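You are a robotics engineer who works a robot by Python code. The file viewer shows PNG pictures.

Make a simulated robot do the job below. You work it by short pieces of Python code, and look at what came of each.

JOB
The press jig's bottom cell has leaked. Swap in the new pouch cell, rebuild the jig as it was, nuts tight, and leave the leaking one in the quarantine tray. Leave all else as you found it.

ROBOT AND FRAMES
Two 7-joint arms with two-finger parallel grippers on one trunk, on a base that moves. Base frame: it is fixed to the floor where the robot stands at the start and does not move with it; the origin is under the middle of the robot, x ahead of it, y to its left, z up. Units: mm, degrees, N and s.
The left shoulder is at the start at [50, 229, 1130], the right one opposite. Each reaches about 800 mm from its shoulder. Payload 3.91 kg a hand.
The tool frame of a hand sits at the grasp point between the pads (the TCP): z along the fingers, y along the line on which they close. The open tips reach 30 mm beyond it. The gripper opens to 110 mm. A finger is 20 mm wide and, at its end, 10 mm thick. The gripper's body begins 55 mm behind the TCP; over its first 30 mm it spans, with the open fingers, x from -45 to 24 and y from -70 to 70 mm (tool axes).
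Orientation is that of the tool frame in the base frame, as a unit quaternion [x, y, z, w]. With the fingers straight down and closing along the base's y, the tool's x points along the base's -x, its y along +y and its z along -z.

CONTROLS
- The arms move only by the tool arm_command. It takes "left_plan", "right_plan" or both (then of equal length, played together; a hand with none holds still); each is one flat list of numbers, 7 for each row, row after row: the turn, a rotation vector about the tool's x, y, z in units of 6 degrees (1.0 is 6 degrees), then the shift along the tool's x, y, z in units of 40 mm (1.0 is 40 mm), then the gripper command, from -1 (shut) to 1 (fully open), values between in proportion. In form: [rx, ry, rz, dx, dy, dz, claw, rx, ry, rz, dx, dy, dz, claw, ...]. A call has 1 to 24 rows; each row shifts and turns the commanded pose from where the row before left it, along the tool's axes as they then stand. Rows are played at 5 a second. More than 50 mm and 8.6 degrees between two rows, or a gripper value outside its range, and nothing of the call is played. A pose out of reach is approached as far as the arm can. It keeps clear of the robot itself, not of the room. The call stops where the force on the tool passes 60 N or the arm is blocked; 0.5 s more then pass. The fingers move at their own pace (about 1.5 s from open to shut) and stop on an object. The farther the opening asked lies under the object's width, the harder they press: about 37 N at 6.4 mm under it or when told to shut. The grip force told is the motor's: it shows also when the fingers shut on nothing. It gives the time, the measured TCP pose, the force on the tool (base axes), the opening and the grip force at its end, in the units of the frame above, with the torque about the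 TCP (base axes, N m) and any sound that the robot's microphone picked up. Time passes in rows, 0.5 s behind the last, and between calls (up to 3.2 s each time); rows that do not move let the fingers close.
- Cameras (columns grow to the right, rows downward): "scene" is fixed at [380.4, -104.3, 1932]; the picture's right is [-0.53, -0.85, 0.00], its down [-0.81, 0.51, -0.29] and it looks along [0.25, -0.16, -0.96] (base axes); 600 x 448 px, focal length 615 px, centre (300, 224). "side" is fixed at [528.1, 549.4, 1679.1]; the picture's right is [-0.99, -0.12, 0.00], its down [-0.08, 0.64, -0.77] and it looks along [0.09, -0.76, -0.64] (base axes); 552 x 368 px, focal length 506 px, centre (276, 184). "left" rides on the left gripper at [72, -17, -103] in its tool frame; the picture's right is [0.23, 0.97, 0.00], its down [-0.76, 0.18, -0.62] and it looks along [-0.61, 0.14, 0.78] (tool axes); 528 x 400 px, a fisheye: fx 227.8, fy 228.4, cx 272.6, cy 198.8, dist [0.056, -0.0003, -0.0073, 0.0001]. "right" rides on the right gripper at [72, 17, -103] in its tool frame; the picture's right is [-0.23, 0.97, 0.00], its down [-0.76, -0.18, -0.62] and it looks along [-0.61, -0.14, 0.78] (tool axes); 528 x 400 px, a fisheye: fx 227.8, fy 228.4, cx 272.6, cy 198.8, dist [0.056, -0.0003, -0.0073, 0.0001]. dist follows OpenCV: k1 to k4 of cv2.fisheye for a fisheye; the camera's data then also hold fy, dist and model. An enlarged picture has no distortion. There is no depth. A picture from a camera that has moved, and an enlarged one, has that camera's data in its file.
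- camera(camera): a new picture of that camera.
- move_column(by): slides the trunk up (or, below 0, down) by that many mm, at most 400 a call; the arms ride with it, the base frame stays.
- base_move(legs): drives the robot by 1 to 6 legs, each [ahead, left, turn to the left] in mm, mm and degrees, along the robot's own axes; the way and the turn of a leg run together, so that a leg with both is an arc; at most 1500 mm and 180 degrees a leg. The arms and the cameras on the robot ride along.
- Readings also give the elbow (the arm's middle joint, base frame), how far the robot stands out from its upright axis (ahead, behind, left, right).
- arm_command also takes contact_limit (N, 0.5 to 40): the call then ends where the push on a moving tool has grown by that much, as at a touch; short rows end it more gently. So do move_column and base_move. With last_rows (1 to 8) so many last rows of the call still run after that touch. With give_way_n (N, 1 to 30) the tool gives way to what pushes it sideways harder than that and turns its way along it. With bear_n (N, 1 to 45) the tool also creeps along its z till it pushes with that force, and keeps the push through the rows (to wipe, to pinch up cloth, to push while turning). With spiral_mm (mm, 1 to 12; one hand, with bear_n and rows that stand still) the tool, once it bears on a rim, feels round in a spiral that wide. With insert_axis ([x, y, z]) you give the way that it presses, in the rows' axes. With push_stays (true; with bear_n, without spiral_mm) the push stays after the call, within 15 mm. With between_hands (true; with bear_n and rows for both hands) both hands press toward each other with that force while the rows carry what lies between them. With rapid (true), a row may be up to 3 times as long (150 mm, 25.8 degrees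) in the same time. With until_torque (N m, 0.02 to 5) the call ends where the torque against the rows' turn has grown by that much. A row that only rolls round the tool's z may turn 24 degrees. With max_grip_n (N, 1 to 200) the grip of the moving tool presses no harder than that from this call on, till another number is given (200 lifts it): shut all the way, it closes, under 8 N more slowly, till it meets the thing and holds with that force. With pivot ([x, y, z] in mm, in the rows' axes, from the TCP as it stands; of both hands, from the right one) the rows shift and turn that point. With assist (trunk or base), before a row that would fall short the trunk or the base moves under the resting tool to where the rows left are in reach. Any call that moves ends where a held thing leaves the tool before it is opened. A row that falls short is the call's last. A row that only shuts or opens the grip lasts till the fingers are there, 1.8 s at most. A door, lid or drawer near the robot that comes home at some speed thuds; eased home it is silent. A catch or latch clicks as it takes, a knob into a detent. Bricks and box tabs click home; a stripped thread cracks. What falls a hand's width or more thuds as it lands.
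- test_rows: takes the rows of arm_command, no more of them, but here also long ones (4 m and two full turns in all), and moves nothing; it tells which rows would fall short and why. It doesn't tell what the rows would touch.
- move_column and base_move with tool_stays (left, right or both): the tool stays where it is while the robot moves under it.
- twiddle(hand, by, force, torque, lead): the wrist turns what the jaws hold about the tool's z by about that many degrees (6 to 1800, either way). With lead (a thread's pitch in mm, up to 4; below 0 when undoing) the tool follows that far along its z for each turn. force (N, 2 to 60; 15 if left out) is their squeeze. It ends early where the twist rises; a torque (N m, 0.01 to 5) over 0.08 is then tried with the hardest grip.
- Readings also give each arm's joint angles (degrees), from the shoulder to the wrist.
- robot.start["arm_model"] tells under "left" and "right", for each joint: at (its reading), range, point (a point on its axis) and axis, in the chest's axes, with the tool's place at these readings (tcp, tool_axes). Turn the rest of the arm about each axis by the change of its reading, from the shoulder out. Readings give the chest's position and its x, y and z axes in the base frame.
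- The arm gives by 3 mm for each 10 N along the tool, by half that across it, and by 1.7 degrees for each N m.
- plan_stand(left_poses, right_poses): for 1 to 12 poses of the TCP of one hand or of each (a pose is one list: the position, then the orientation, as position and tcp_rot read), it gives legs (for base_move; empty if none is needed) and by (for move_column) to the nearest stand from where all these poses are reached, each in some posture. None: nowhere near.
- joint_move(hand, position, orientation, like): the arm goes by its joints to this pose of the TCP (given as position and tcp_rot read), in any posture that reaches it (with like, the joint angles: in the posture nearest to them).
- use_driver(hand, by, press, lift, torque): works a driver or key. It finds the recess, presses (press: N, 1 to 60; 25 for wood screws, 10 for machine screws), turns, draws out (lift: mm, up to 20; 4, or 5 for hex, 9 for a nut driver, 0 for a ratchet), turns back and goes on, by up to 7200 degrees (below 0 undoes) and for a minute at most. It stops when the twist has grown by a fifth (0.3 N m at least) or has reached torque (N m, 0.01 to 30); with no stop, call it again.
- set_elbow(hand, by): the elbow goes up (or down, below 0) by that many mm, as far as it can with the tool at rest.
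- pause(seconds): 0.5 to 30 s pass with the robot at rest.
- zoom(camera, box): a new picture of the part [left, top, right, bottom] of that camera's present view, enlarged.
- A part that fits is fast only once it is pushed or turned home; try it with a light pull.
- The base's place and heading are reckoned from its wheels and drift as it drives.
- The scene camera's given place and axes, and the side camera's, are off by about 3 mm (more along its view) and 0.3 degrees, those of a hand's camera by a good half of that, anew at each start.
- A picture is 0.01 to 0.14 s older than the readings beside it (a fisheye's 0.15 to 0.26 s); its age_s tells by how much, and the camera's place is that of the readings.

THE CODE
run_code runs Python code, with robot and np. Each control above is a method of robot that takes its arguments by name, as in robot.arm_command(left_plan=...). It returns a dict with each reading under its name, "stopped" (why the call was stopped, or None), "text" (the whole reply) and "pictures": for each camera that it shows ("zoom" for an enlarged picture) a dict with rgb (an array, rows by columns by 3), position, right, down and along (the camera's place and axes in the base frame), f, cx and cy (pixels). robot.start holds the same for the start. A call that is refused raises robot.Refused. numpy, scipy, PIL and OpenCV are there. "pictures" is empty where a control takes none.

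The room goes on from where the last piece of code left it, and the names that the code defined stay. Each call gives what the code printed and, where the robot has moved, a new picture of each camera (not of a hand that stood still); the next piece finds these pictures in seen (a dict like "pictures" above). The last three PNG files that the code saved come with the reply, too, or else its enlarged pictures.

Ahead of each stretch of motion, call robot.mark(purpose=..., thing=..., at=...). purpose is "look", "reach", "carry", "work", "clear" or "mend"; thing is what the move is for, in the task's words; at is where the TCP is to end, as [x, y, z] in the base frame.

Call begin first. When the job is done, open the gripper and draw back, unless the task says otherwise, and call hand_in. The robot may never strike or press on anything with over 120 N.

Request:
begin()

```text
The code runs in /workdir/runs/start0.
clock: 0.0
left_position: [497.9, 352.1, 1065.1]
left_tcp_rot: [-0.001, 1.0, 0.001, -0.001]
left_force: [0.0, -0.5, -0.6]
left_ft_torque: [-0.01, 0.01, 0.01]
left_gripper_width: 109.9
left_grip_force: 0.1
left_joint angles: [97.2, 55.5, -77.8, 83.8, -87.7, 108.5, -150.8]
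left_elbow: [237.7, 472.2, 1155.2]
right_position: [319.3, -359.9, 1069.8]
right_tcp_rot: [0.0, 1.0, 0.0, 0.0]
right_force: [0.6, -0.1, 0.0]
right_ft_torque: [0.01, -0.01, 0.0]
right_gripper_width: 109.7
right_grip_force: 0.1
right_joint angles: [74.9, 81.5, -46.2, 123.1, -75.2, 115.2, -135.9]
right_elbow: [110.4, -532.8, 1128.3]
trunk travel left (down, up): [-350.0, 153.0]
robot x, y, heading: [2.3, 2.0, 0.2]
stands out: [544.0, 295.0, 537.0, 600.0]
chest position: [0.5, -0.1, 1129.8]
chest axes: [[1.0, 0.0, 0.0], [0.0, 1.0, 0.0], [0.0, 0.0, 1.0]]
at 0 s; pictures: scene, right, left, side
```

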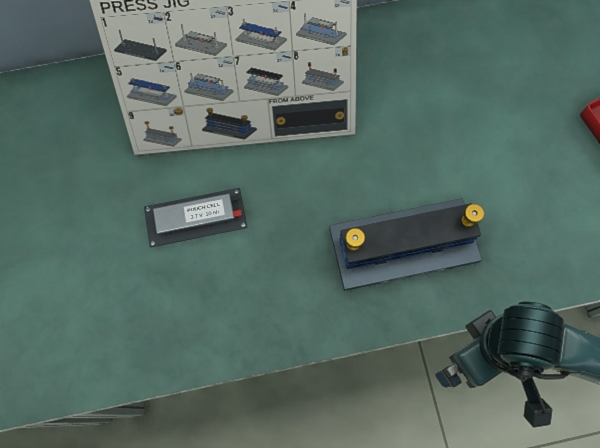

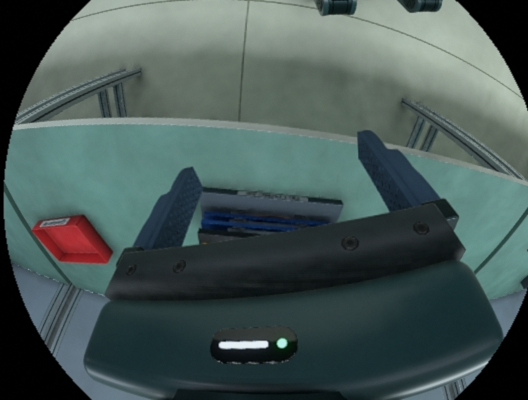

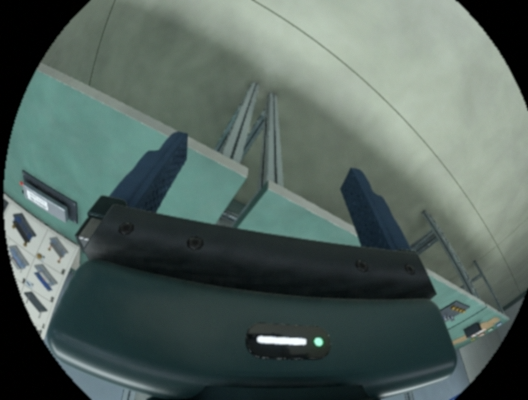

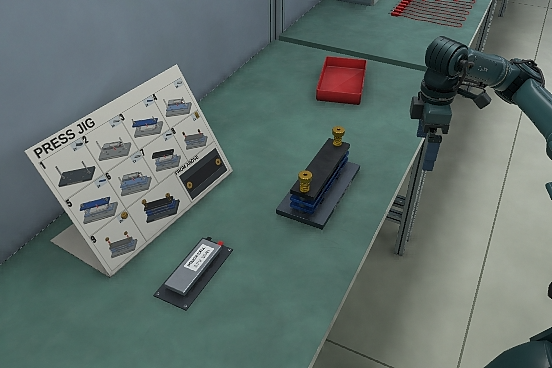

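```python
from PIL import Image
print(robot.start.keys())
for k,v in robot.start['pictures'].items():
    print(k,{a:(b if a!='rgb' else b.shape) for a,b in v.items()})
def sv(p,name,scale=1):
    im=Image.fromarray(p['rgb'])
    if scale!=1: im=im.resize((int(im.width*scale),int(im.height*scale)),Image.LANCZOS)
    im.save(name)
def Z(cam,box,name=None,scale=1):
    r=robot.zoom(camera=cam,box=box)
    p=r['pictures']['zoom']
    if name: sv(p,name,scale)
    return p
z1=Z('scene',[95,0,235,105],'a.png')
z2=Z('scene',[220,0,360,105],'b.png')
z3=Z('scene',[110,70,360,170],'c.png')
print({a:(b if a!='rgb' else b.shape) for a,b in z1.items()})
```

```text
dict_keys(['stopped', 'text', 'clock', 'left_position', 'left_tcp_rot', 'left_force', 'left_ft_torque', 'left_gripper_width', 'left_grip_force', 'left_joint angles', 'left_elbow', 'right_position', 'right_tcp_rot', 'right_force', 'right_ft_torque', 'right_gripper_width', 'right_grip_force', 'right_joint angles', 'right_elbow', 'trunk travel left (down, up)', 'robot x, y, heading', 'stands out', 'chest position', 'chest axes', 'pictures', 'arm_model'])
scene {'position': array([ 380.4, -104.3, 1932. ]), 'right': array([-0.5342, -0.8453,  0.    ]), 'down': array([-0.8082,  0.5108, -0.2931]), 'along': array([ 0.2478, -0.1566, -0.9561]), 'f': 615.4, 'cx': 300.0, 'cy': 224.0, 'age_s': 0.045, 'rgb': (448, 600, 3)}
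right {'position': array([ 245.5, -343.9, 1173.3]), 'right': array([ 0.2267,  0.9739, -0.0011]), 'down': array([ 0.762 , -0.1767,  0.623 ]), 'along': array([ 0.6065, -0.1422, -0.7822]), 'f': 227.8, 'cx': 272.6, 'cy': 198.8, 'fy': 228.4, 'dist': array([ 0.056 , -0.0003, -0.0073,  0.0001]), 'model': 'fisheye', 'age_s': 0.228, 'rgb': (400, 528, 3)}
left {'position': array([ 427.2,  335.5, 1168. ]), 'right': array([-0.2263,  0.974 , -0.0014]), 'down': array([0.7619, 0.178 , 0.6229]), 'along': array([ 0.607 ,  0.14  , -0.7823]), 'f': 227.8, 'cx': 272.6, 'cy': 198.8, 'fy': 228.4, 'dist': array([ 0.056 , -0.0003, -0.0073,  0.0001]), 'model': 'fisheye', 'age_s': 0.174, 'rgb': (400, 528, 3)}
side {'position': array([ 528.1,  549.4, 1679.1]), 'right': array([-0.993 , -0.1179,  0.    ]), 'down': array([-0.0754,  0.6351, -0.7688]), 'along': array([ 0.0907, -0.7634, -0.6395]), 'f': 505.5, 'cx': 276.0, 'cy': 184.0, 'age_s': 0.03, 'rgb': (368, 552, 3)}
{'position': array([ 380.4, -104.3, 1932. ]), 'right': array([-0.5342, -0.8453,  0.    ]), 'down': array([-0.8082,  0.5108, -0.2931]), 'along': array([ 0.2478, -0.1566, -0.9561]), 'f': 2625.9, 'cx': 876.0, 'cy': 955.7, 'age_s': 0.045, 'rgb': (448, 600, 3)}
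at 0 s; pictures: a.png, b.png, c.png
```

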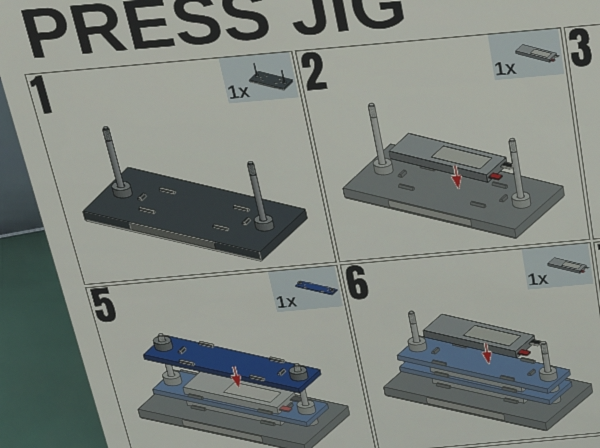

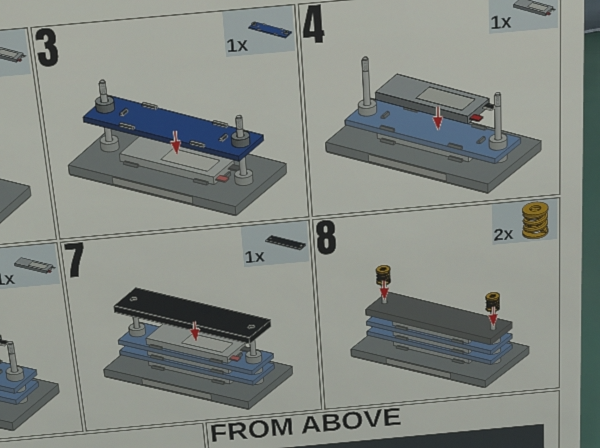

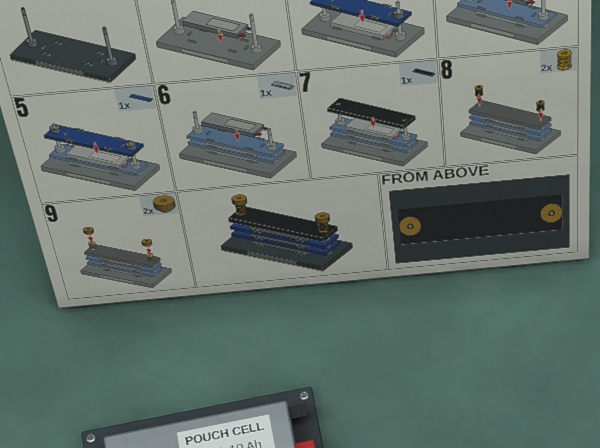

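```python
zj=Z('scene',[320,178,500,312],'a.png',2)
zs=Z('side',[255,115,405,235],'b.png',2)
zc=Z('scene',[135,170,260,263],'c.png',2)
```

```text
at 0 s; pictures: a.png, b.png, c.png
```

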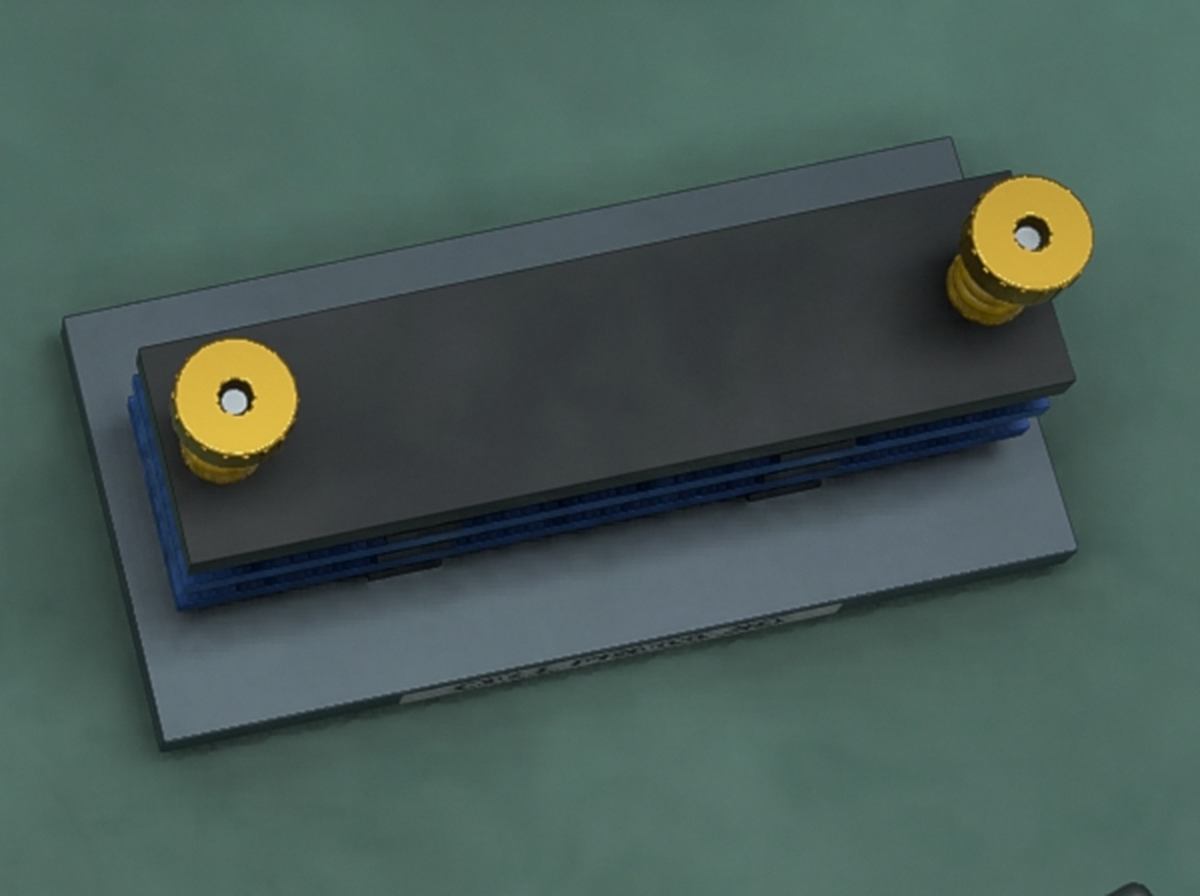

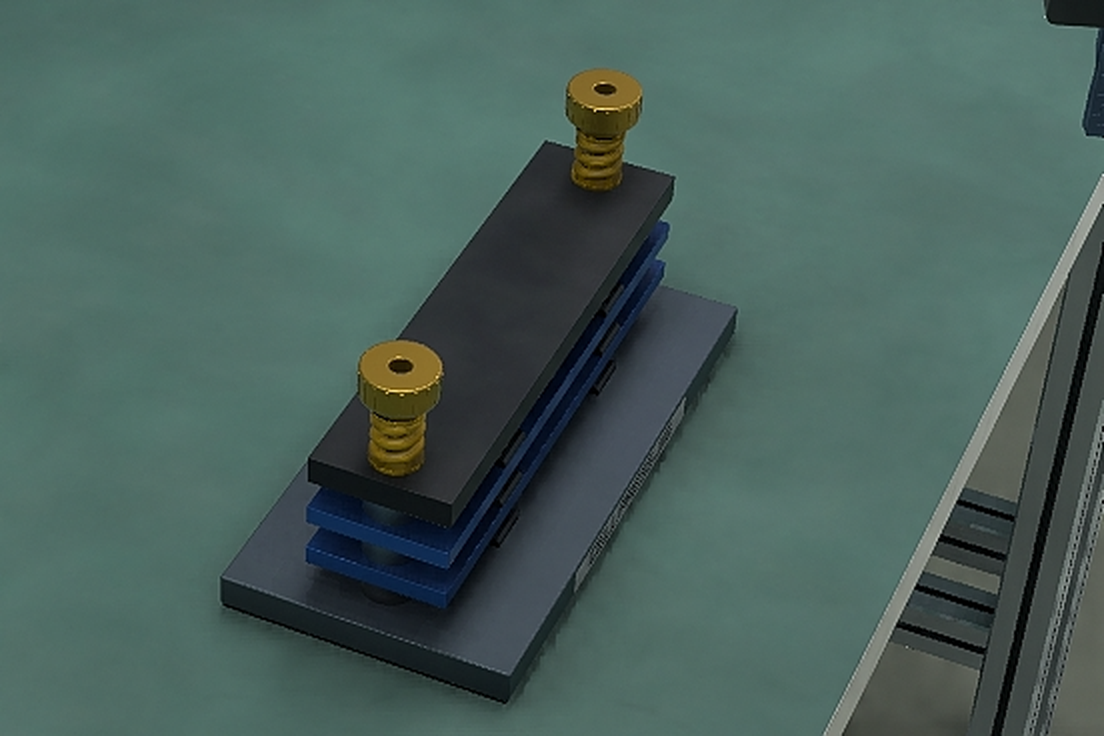

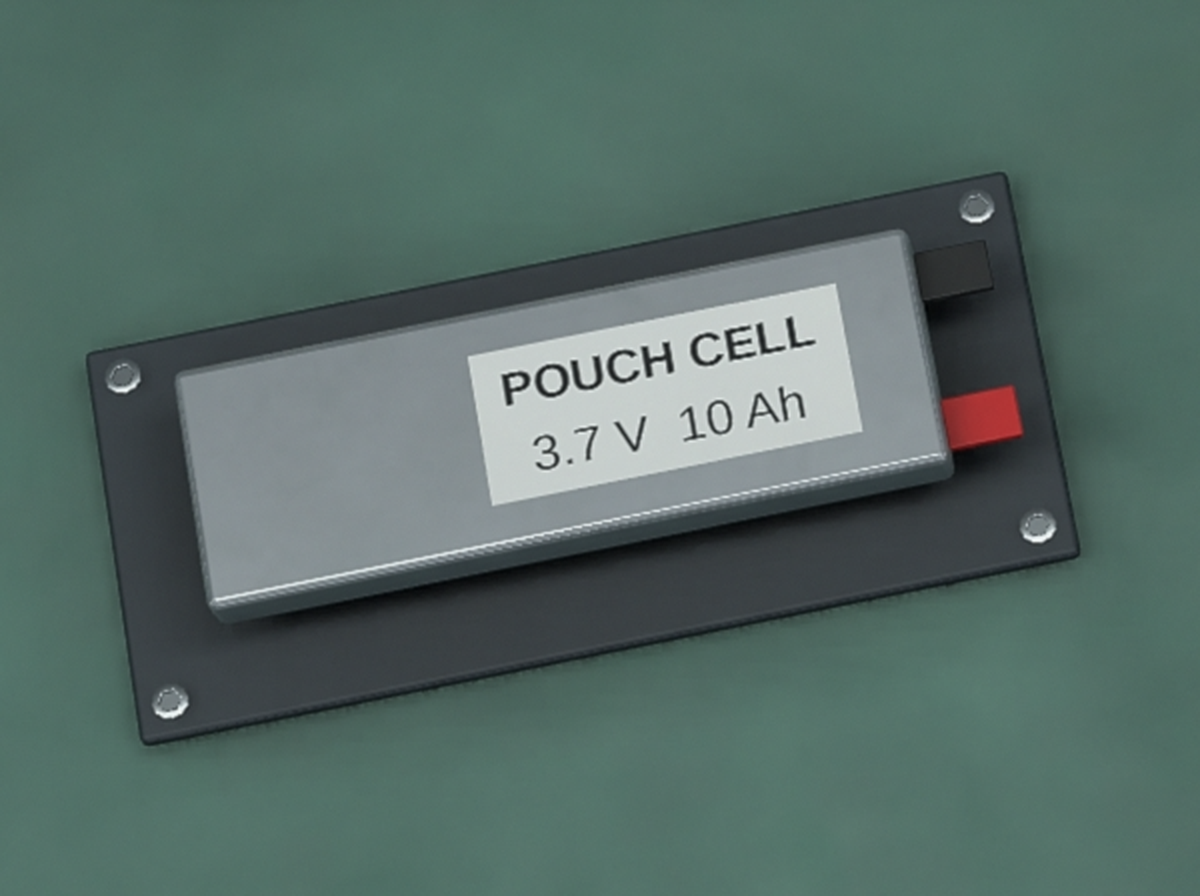

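```python
zc2=Z('side',[135,225,270,315],'a.png',2)
zt=Z('side',[290,40,395,110],'b.png',2)
zr=Z('right',[180,150,360,280],'c.png',2)
```

```text
at 0 s; pictures: a.png, b.png, c.png
```

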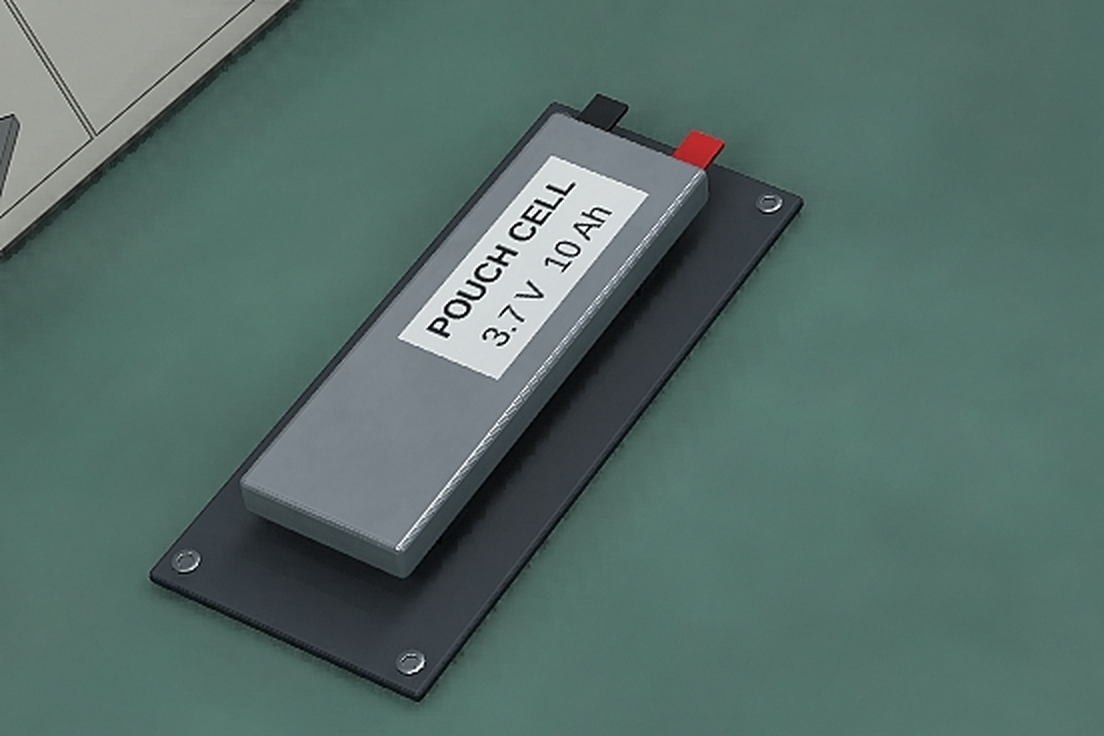

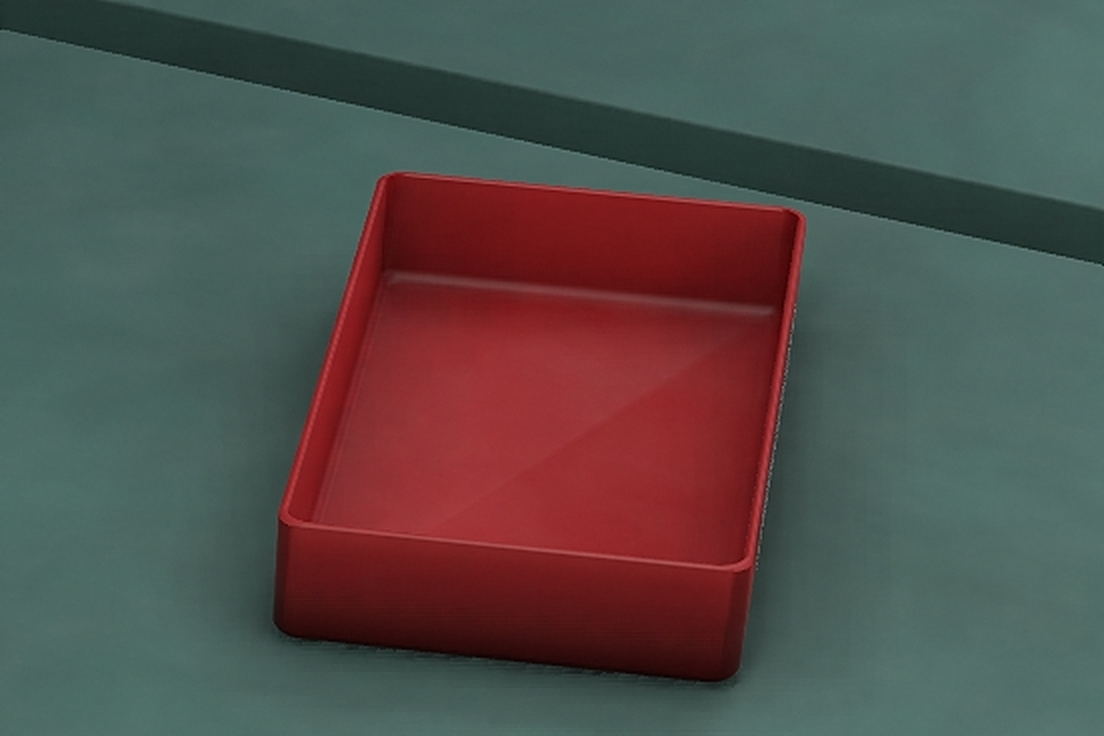

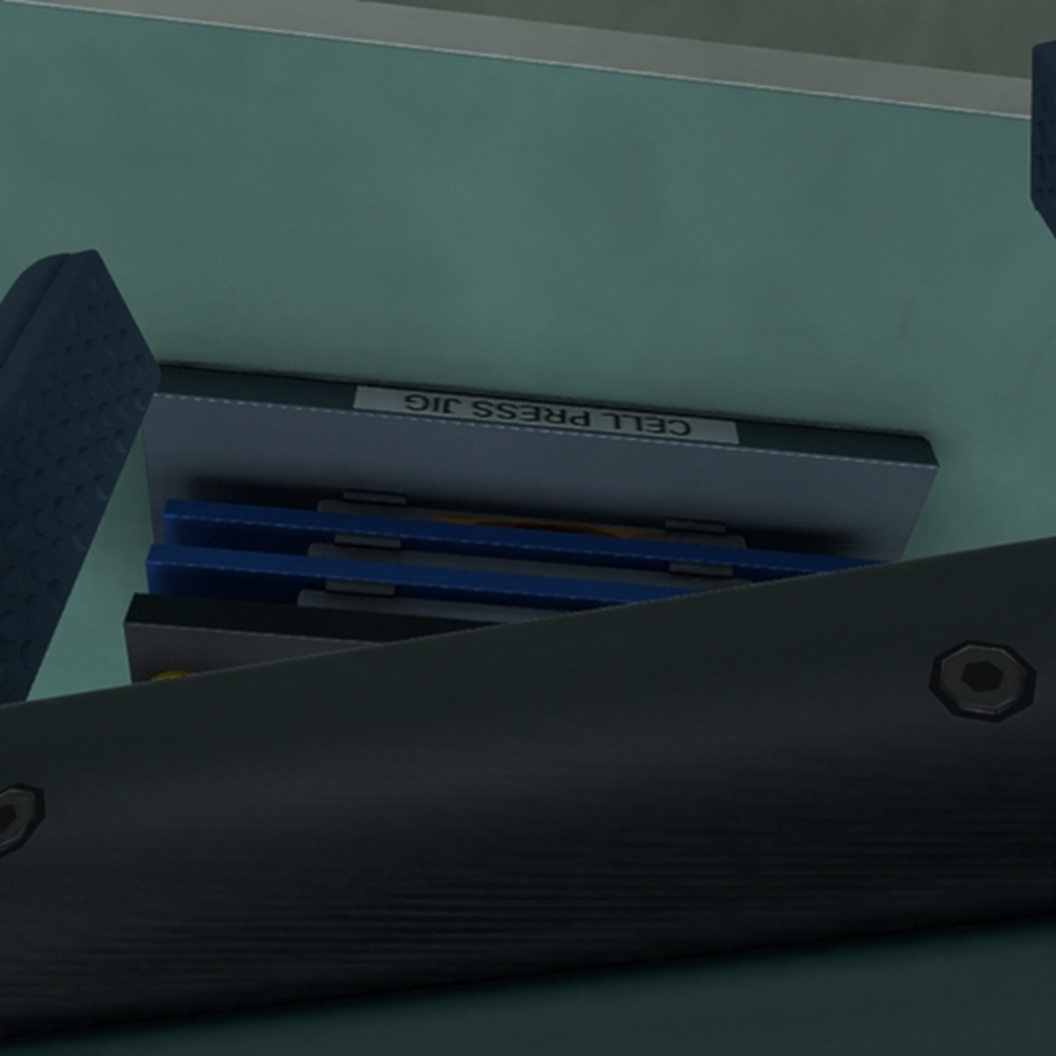

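```python
_=Z('scene',[105,15,240,65],'a.png',2)
_=Z('scene',[225,5,300,60],'b.png',2)
_=Z('scene',[120,60,245,115],'c.png',2)
```

```text
at 0 s; pictures: a.png, b.png, c.png
```

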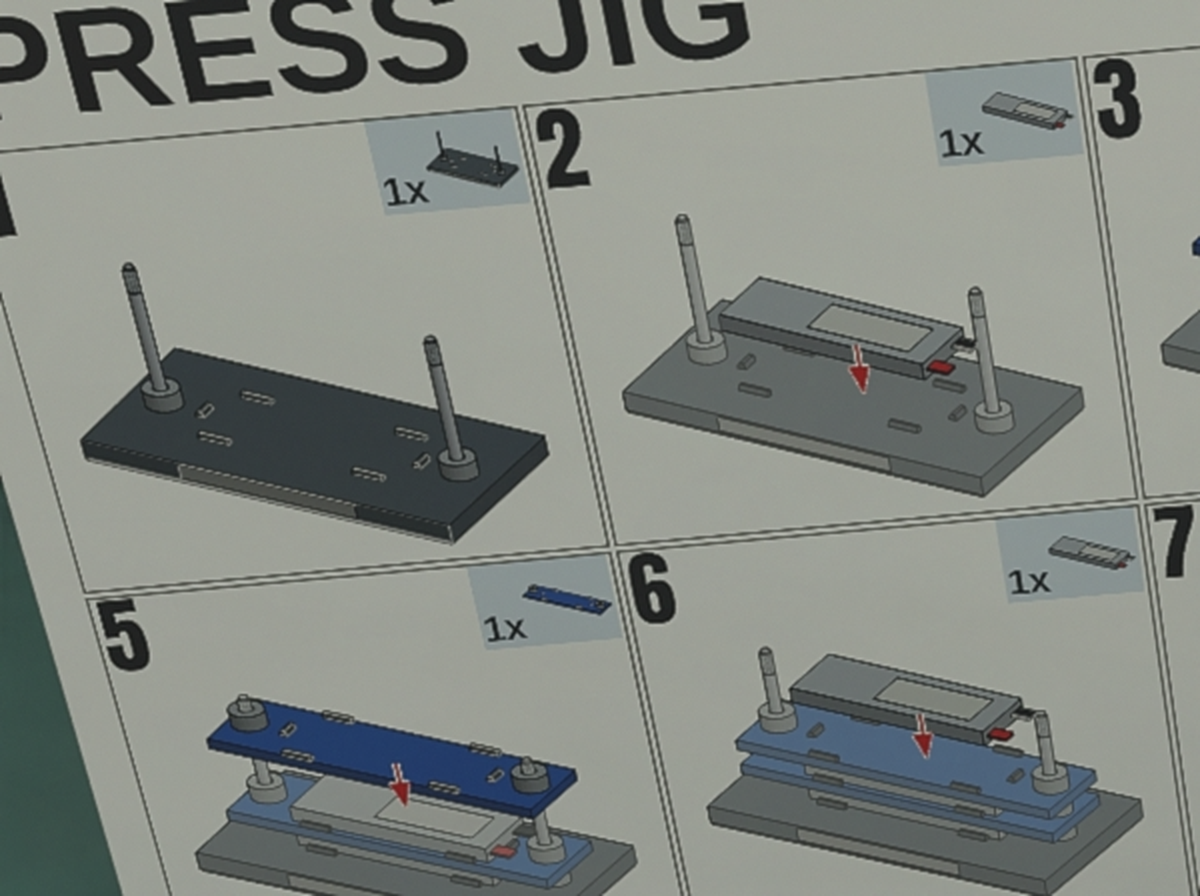

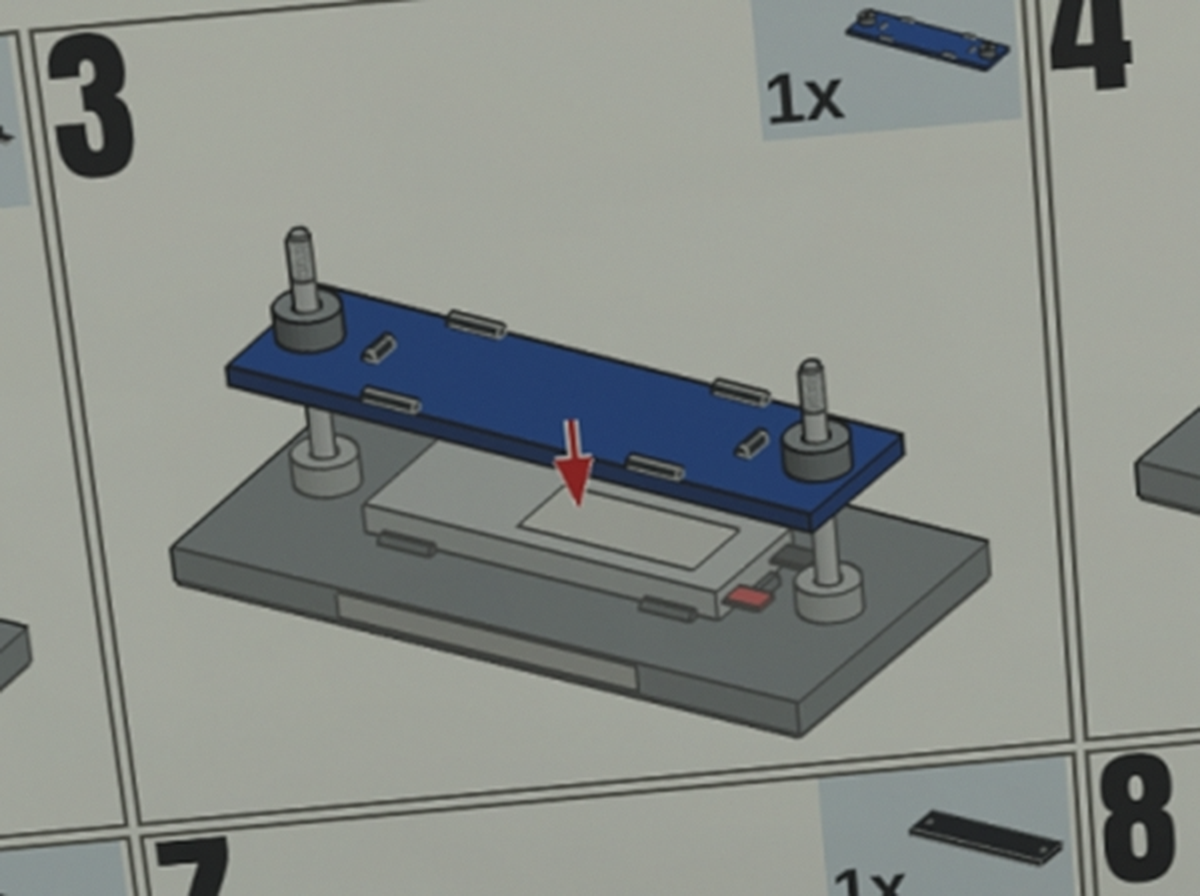

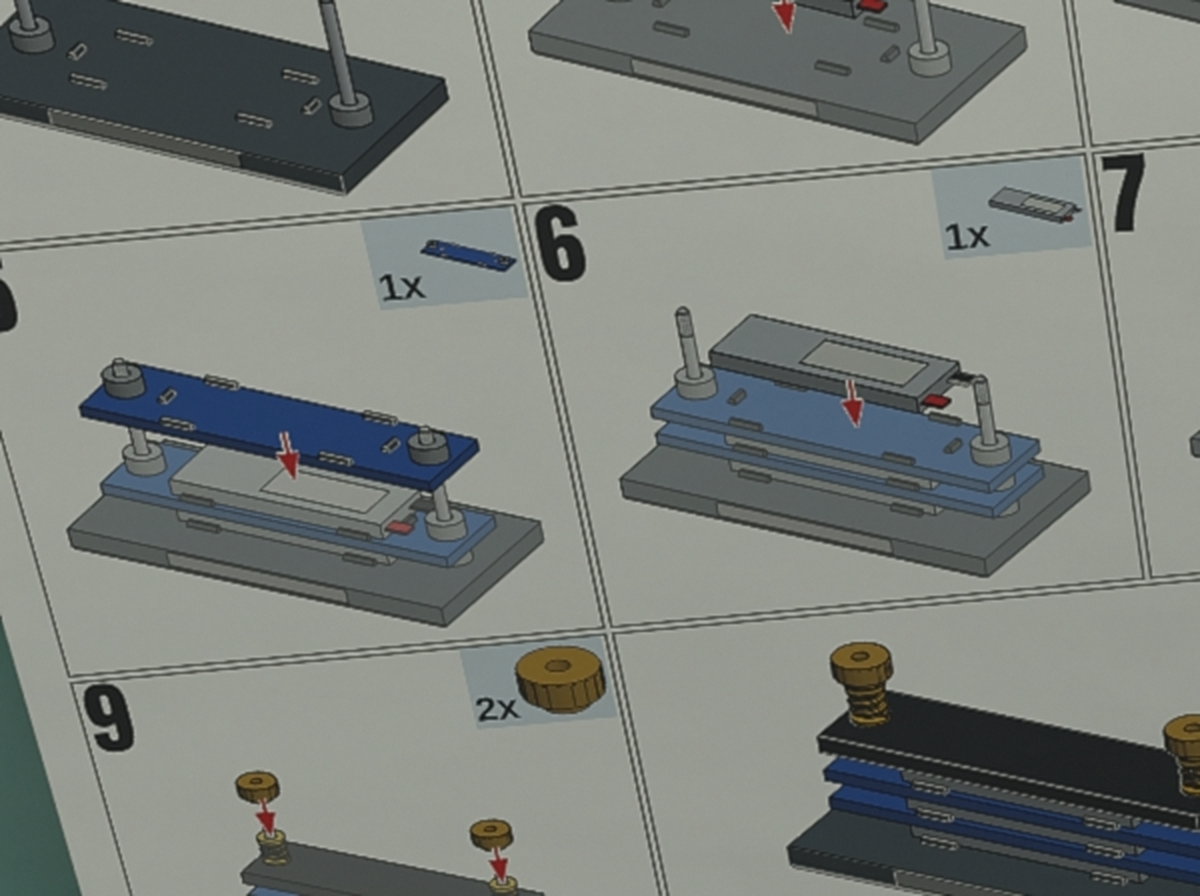

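```python
import numpy as np, cv2
from scipy.spatial.transform import Rotation as Rot
np.set_printoptions(precision=1,suppress=True,linewidth=160)
def ray(p,u,v,s=1):
    u=u/s; v=v/s
    if p.get('model')=='fisheye':
        K=np.array([[p['f'],0,p['cx']],[0,p['fy'],p['cy']],[0,0,1.]])
        x,y=cv2.fisheye.undistortPoints(np.array([[[u,v]]],float),K,np.array(p['dist'],float))[0,0]
    else:
        x=(u-p['cx'])/p['f']; y=(v-p['cy'])/p.get('fy',p['f'])
    d=x*np.array(p['right'])+y*np.array(p['down'])+np.array(p['along'])
    return np.array(p['position'],float),d/np.linalg.norm(d)
def tri(*rays):
    A=np.zeros((3,3));b=np.zeros(3)
    for o,d in rays:
        M=np.eye(3)-np.outer(d,d);A+=M;b+=M@o
    X=np.linalg.solve(A,b)
    return X,max(np.linalg.norm(np.cross(X-o,d)) for o,d in rays)
def onz(r,z):
    o,d=r; return o+d*(z-o[2])/d[2]
def proj(p,X,s=1):
    X=np.array(X,float)-p['position']
    c=np.array([X@p['right'],X@p['down'],X@p['along']])
    if p.get('model')=='fisheye':
        r=np.hypot(c[0],c[1]);th=np.arctan2(r,c[2]);k=p['dist']
        td=th*(1+k[0]*th**2+k[1]*th**4+k[2]*th**6+k[3]*th**8)
        return s*np.array([p['cx']+p['f']*td*c[0]/r,p['cy']+p['fy']*td*c[1]/r])
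    return s*np.array([p['cx']+p['f']*c[0]/c[2],p['cy']+p.get('fy',p['f'])*c[1]/c[2]])
pts={'nutL':((236,398),(400,366)),'nutR':((1032,234),(604,89)),
'baseFL':((63,318),(221,577)),'baseNL':((163,743),(511,675)),'baseNR':((1077,548),(737,309)),
'topFL':((138,349),(308,459)),'topNL':((190,563),(453,504)),'topNR':((1075,379),(675,177)),'topFR':((1011,171),(546,141))}
P={}
for k,(a,b) in pts.items():
    X,e=tri(ray(zj,*a,2),ray(zs,*b,2));P[k]=X;print(k,X,round(e,1))
pts={'hFL':((87,354),(150,573)),'hNL':((143,741),(419,696)),'hNR':((1080,552),(804,199)),'hFR':((1006,172),(553,102)),
'lab1':((468,356),(398,338)),'lab2':((492,506),(498,380)),'lab3':((863,431),(650,194)),'lab4':((835,283),(551,155)),
'cFL':((176,374),(241,479)),'cNL':((212,606),(402,552)),'cNR':((950,458),(708,172)),'cFR':((906,229),(556,112)),
'red1':((1014,385),(693,130)),'red2':((1023,434),(725,142))}
for k,(a,b) in pts.items():
    X,e=tri(ray(zc,*a,2),ray(zc2,*b,2));P[k]=X;print(k,X,round(e,1))
print(robot.start['arm_model'])
```

```text
nutL [ 563.7 -324.   979.6] 3.2
nutR [ 494.7 -511.2  980.6] 3.6
baseFL [ 628.2 -322.   871.1] 3.5
baseNL [ 515.8 -280.3  872.6] 2.8
baseNR [ 430.2 -514.6  872. ] 3.1
topFL [ 596.  -320.4  935.4] 3.2
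topNL [ 541.8 -300.4  936.7] 2.6
topNR [ 462.6 -515.6  937.1] 3.1
topFR [ 516.1 -535.7  936.8] 3.5
hFL [844.9 -55.3 856.2] 3.6
hNL [770.7 -28.  855.9] 3.1
hNR [ 708.1 -196.4  857.1] 3.2
hFR [ 782.8 -223.8  856.8] 3.9
lab1 [ 796.1 -116.8  879.6] 3.4
lab2 [ 767.7 -106.3  879.8] 3.4
lab3 [ 743.2 -172.2  880.4] 3.3
lab4 [ 771.7 -182.5  880.5] 3.6
cFL [822.6 -68.7 879.2] 3.5
cNL [778.8 -52.7 878. ] 3.0
cNR [ 730.3 -183.4  878.6] 3.1
cFR [ 774.4 -199.4  879. ] 3.6
red1 [ 738.  -201.2  874.9] 3.5
red2 [ 728.6 -197.7  875.1] 3.5
{'left': {'at': [97.24, 55.48, -77.79, 83.8, -87.73, 108.49, -150.84], 'range': [[-66.0, 170.0], [-23.0, 147.0], [-147.0, 147.0], [2.0, 144.0], [-164.0, 164.0], [-115.0, 115.0], [-172.0, 172.0]], 'point': [[50.0, 164.6, 0.0], [50.0, 229.0, 0.0], [102.3, 305.6, 6.6], [239.7, 473.3, 28.4], [328.8, 446.6, 59.6], [497.8, 352.4, 124.3], [497.7, 352.4, 69.3]], 'axis': [[0.0, -1.0, 0.0], [-0.126, 0.0, 0.992], [-0.5622, -0.8239, -0.0714], [0.2961, -0.1199, -0.9476], [-0.8284, 0.4617, -0.3172], [0.4869, 0.8734, -0.0002], [0.0001, 0.0002, 1.0]], 'slides': [False, False, False, False, False, False, False], 'tcp': [497.7, 352.4, -65.7], 'tool_axes': [[-1.0, -0.0004, 0.0001], [-0.0004, 1.0, -0.0002], [-0.0001, -0.0002, -1.0]]}, 'right': {'at': [74.92, 81.53, -46.2, 123.15, -75.17, 115.16, -135.91], 'range': [[-66.0, 170.0], [-23.0, 147.0], [-147.0, 147.0], [2.0, 144.0], [-164.0, 164.0], [-115.0, 115.0], [-172.0, 172.0]], 'point': [[50.0, -164.6, 0.0], [50.0, -229.0, 0.0], [63.2, -321.0, -3.6], [111.5, -533.5, -2.2], [185.8, -488.4, 43.2], [318.4, -359.9, 129.9], [318.4, -360.0, 74.9]], 'axis': [[0.0, -1.0, 0.0], [-0.2602, 0.0, -0.9656], [0.1423, -0.9891, -0.0383], [-0.4733, -0.102, 0.875], [0.6501, 0.6298, 0.4251], [-0.6958, 0.7183, -0.0002], [0.0, -0.0002, -1.0]], 'slides':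 [False, False, False, False, False, False, False], 'tcp': [318.4, -360.0, -60.1], 'tool_axes': [[-1.0, 0.0, 0.0], [0.0, 1.0, -0.0002], [0.0, -0.0002, -1.0]]}}
at 0 s; pictures: none, as the robot has not moved
```

```python
S0=robot.start['pictures']
J=(P['nutL']+P['nutR'])/2
vv=(P['nutL']-P['nutR'])[:2];vv/=np.linalg.norm(vv);uu=np.array([vv[1],-vv[0]])
print(J,uu*100,vv*100,np.degrees(np.arctan2(uu[1],uu[0])))
def uv(X): return np.array([X[:2]@uu,X[:2]@vv,X[2]])
for k in P: print(k,uv(P[k]))
zt0=854
for px in [(0,431),(300,366),(600,301)]: print('edge',uv(onz(ray(S0['scene'],*px),zt0)))
for px in [(305,368),(420,140)]: print('edge side',uv(onz(ray(S0['side'],*px),zt0)))
for px in [(0,73),(100,55),(380,3)]: print('back',uv(onz(ray(S0['scene'],*px),zt0)))
for px in [(135,155),(355,134)]: print('sheet',uv(onz(ray(S0['scene'],*px),zt0)))
for px in [(275,632),(738,683)]: print('tray bottom',uv(onz(ray(zt,*px,2),zt0)))
for z in (890,895,900):
  print(z,[uv(onz(ray(zt,*px,2),z)) for px in [(279,522),(753,574),(808,210),(380,171)]])
# heights along near-left vertical edge of stack in side view
def zat(p,u,v,xy,s=2):
    o,d=ray(p,u,v,s); t=((np.array(xy)[:2]-o[:2])@d[:2])/(d[:2]@d[:2]); return (o+t*d)[2]
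for n,px in [('top top',(453,504)),('top bot',(451,527)),('b2 top',(449,551)),('b2 bot',(447,567)),('b1 top',(445,591)),('b1 bot',(443,607))]:
    print(n,zat(zs,*px,P['topNL']))
print('base',zat(zs,511,675,P['baseNL']),zat(zs,507,702,P['baseNL']))
print('holder',zat(zc2,419,696,P['hNL']),zat(zc2,419,702,P['hNL']))
print('cell',zat(zc2,402,552,P['cNL']),zat(zc2,403,579,P['cNL']))
_=Z('side',[285,160,330,200],'a.png',2)
_=Z('scene',[540,80,600,160],'b.png',2)
_=Z('right',[20,195,125,285],'c.png',2)
```

```text
[ 529.2 -417.6  980.1] [ 93.8 -34.6] [34.6 93.8] -20.256969462508426
nutL [ 641.1 -108.8  979.6]
nutR [ 641.1 -308.3  980.6]
baseFL [700.8 -84.6 871.1]
baseNL [580.9 -84.4 872.6]
baseNR [ 581.8 -333.8  872. ]
topFL [670.  -94.2 935.4]
topNL [612.3 -94.2 936.7]
topNR [ 612.5 -323.6  937.1]
topFR [ 669.7 -323.8  936.8]
hFL [811.8 240.6 856.2]
hNL [732.7 240.5 855.9]
hNR [732.3  60.9 857.1]
hFR [811.8  61.1 856.8]
lab1 [787.3 166.  879.6]
lab2 [757.  166.1 879.8]
lab3 [756.8  95.8 880.4]
lab4 [787.2  96.  880.5]
cFL [795.5 220.4 879.2]
cNL [748.9 220.2 878. ]
cNR [748.7  80.8 878.6]
cFR [795.6  81.  879. ]
red1 [762.   66.7 874.9]
red2 [752.   66.8 875.1]
edge [468.4 527.2 854. ]
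edge [467.7  17.9 854. ]
edge [ 466.9 -523.1  854. ]
edge side [478.  246.4 854. ]
edge side [ 479.5 -546.5  854. ]
back [1146.2  481.   854. ]
back [1145.5  282.5  854. ]
back [1147.3 -295.4  854. ]
sheet [915.4 242.6 854. ]
sheet [ 870.8 -175.9  854. ]
tray bottom [ 832.1 -616.   854. ]
tray bottom [ 696.9 -651.5  854. ]
890 [array([ 833.7, -618.2,  890. ]), array([ 696.9, -653.3,  890. ]), array([ 761.3, -887.7,  890. ]), array([ 898. , -850.3,  890. ])]
895 [array([ 830.4, -609.9,  895. ]), array([ 694.4, -644.8,  895. ]), array([ 758.4, -877.6,  895. ]), array([ 894.3, -840.5,  895. ])]
900 [array([ 827. , -601.6,  900. ]), array([ 691.9, -636.2,  900. ]), array([ 755.6, -867.6,  900. ]), array([ 890.5, -830.7,  900. ])]
top top 937.4899423400859
top bot 926.3122993620563
b2 top 914.4986497773798
b2 bot 906.5135662174182
b1 top 894.4327224640765
b1 bot 886.2659945080884
base 873.408854423802 859.2750102055538
holder 858.6725150779321 856.4175936520417
cell 880.6391939575767 870.6412211674218
at 0 s; pictures: a.png, b.png, c.png
```

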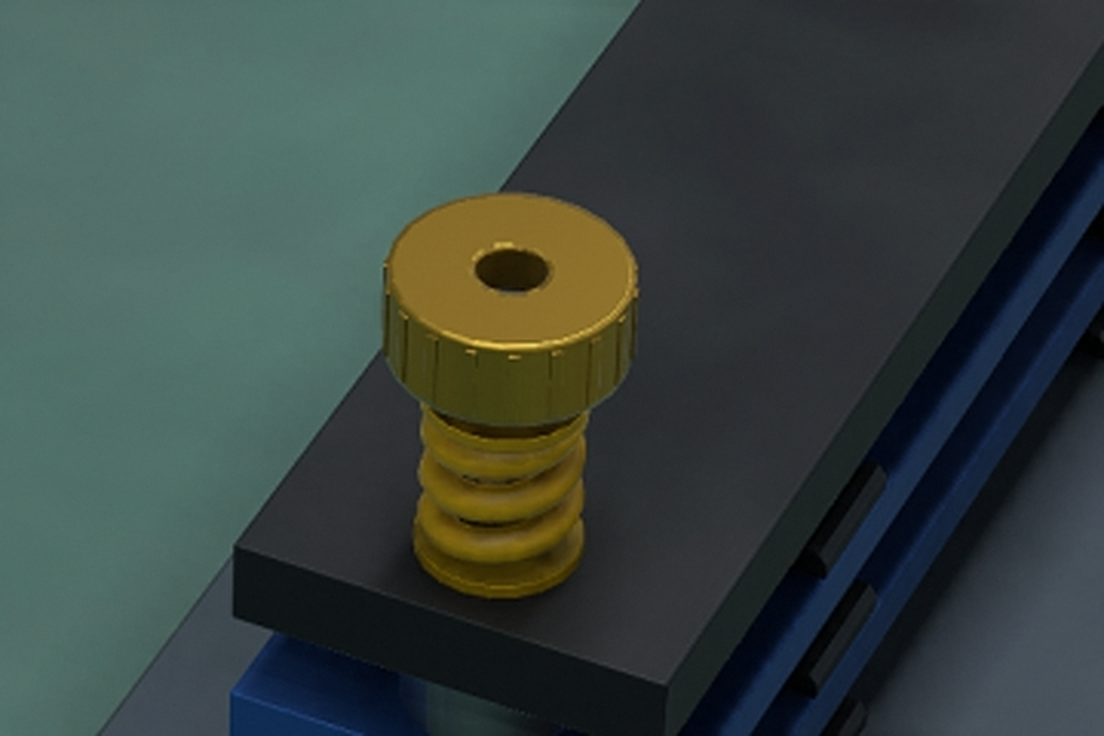

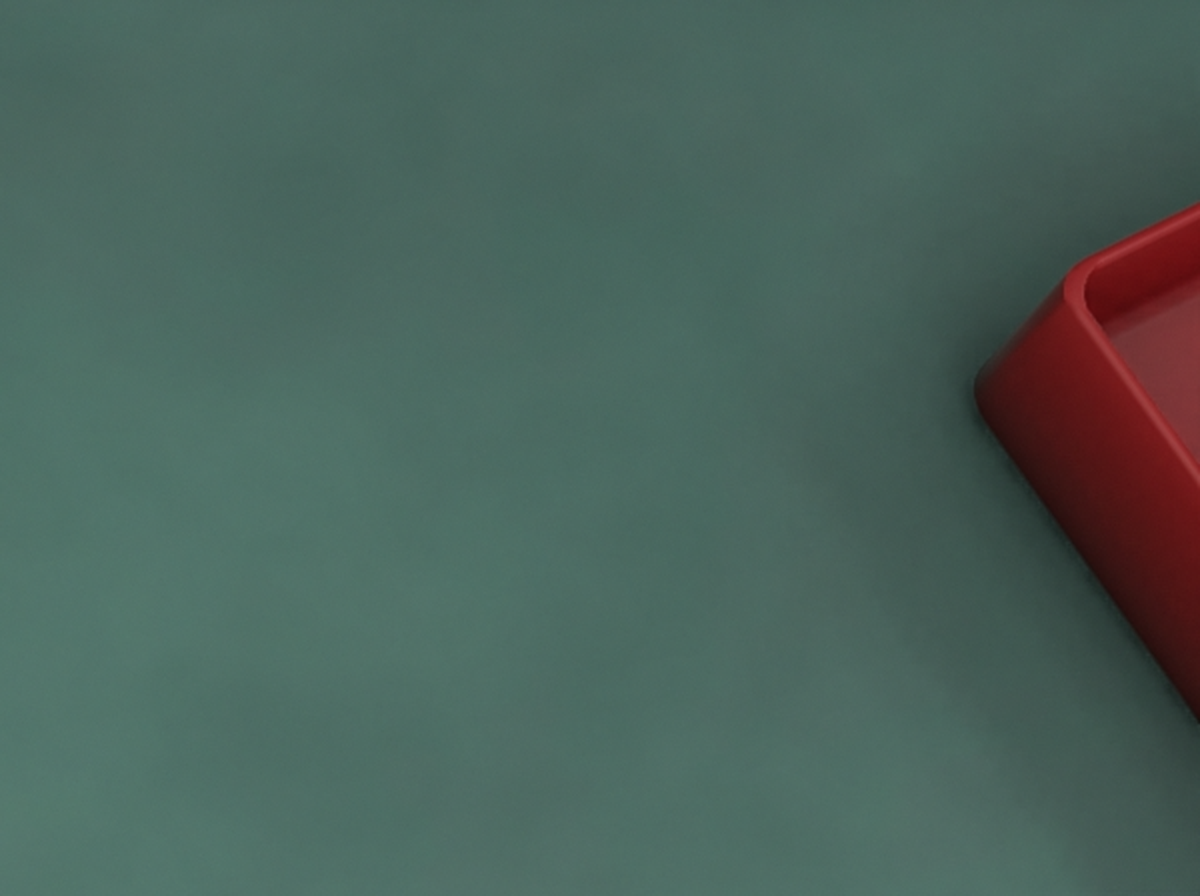

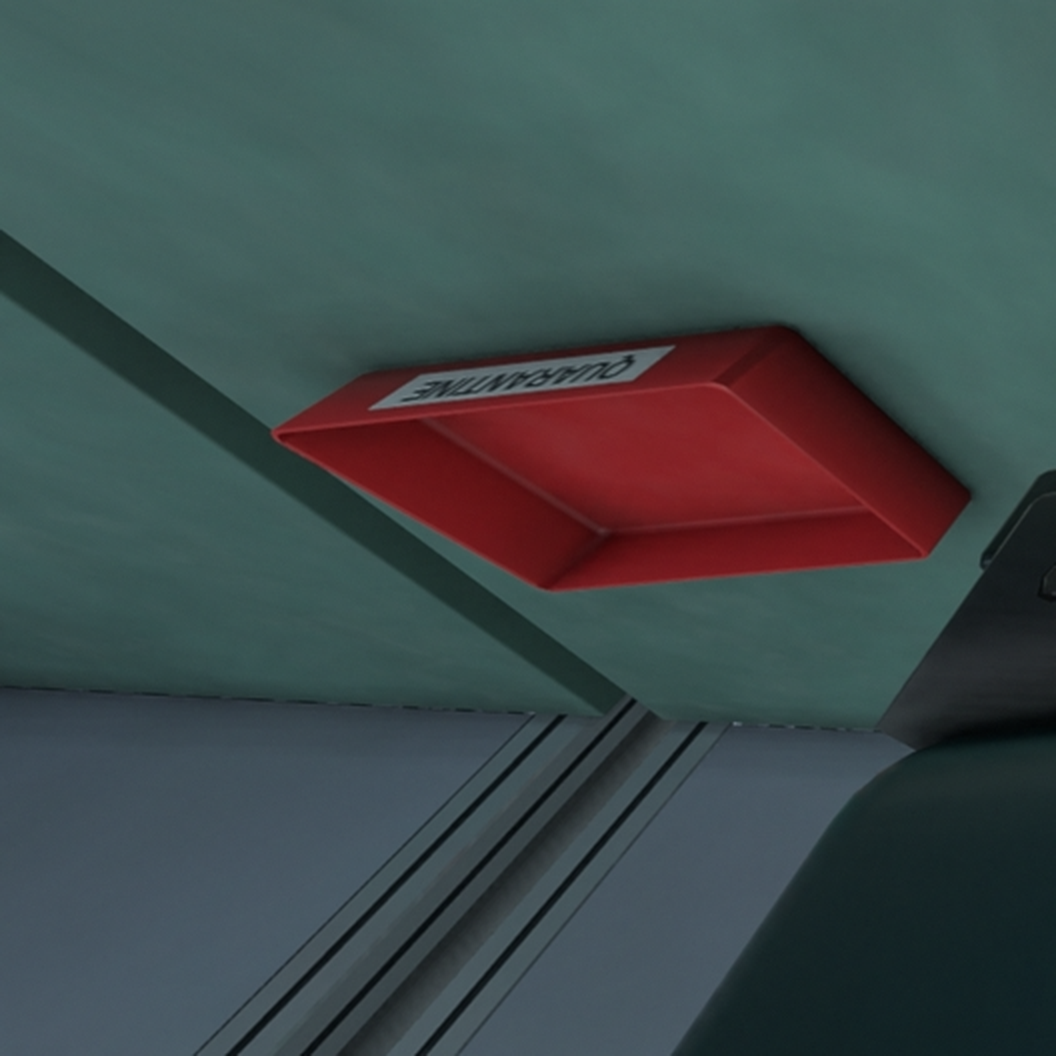

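```python
_=Z('side',[400,20,552,190],'a.png',2)
_=Z('right',[250,0,480,120],'b.png',2)
_=Z('side',[330,160,552,368],'c.png',2)
for px in [(335,14),(422,10),(140,72),(405,102)]: 
    X=onz(ray(S0['right'],*px),20);print(px,X,uv(X))
def Rdown(yaw):
    # tool orientation, fingers down, yaw=0 -> tool x along -x, tool y along +y
    return Rot.from_euler('z',yaw,degrees=True)*Rot.from_quat([0,1,0,0])
def W(u,v,z): 
    xy=u*uu+v*vv; return np.array([xy[0],xy[1],z])
YAW=np.degrees(np.arctan2(uu[1],uu[0]))
def pose(u,v,z,yaw): return list(W(u,v,z))+list(Rdown(YAW+yaw).as_quat())
r=robot.plan_stand(left_poses=[pose(772,150,900,90),pose(641,-208,905,90),pose(641,-208,1030,90)],right_poses=[pose(641,-108,1000,-90),pose(641,-308,1000,-90),pose(641,-208,905,-90),pose(790,-730,892,-75),pose(790,-730,960,-75)])
print(r)
```

```text
(335, 14) [167.7 -38.1  20. ] [170.5  22.3  20. ]
(422, 10) [161.5 421.9  20. ] [  5.4 451.7  20. ]
(140, 72) [  173.8 -1030.3    20. ] [ 519.8 -906.4   20. ]
(405, 102) [649.1 299.3  20. ] [505.3 505.6  20. ]
{'stopped': None, 'text': 'legs: [[225.0, -375.0, 0.0], [0.0, 0.0, -15.0]]\nby: 0.0', 'legs': [[225.0, -375.0, 0.0], [0.0, 0.0, -15.0]], 'by': 0.0, 'pictures': {}}
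at 0 s; pictures: scene, side, a.png, b.png, c.png
```

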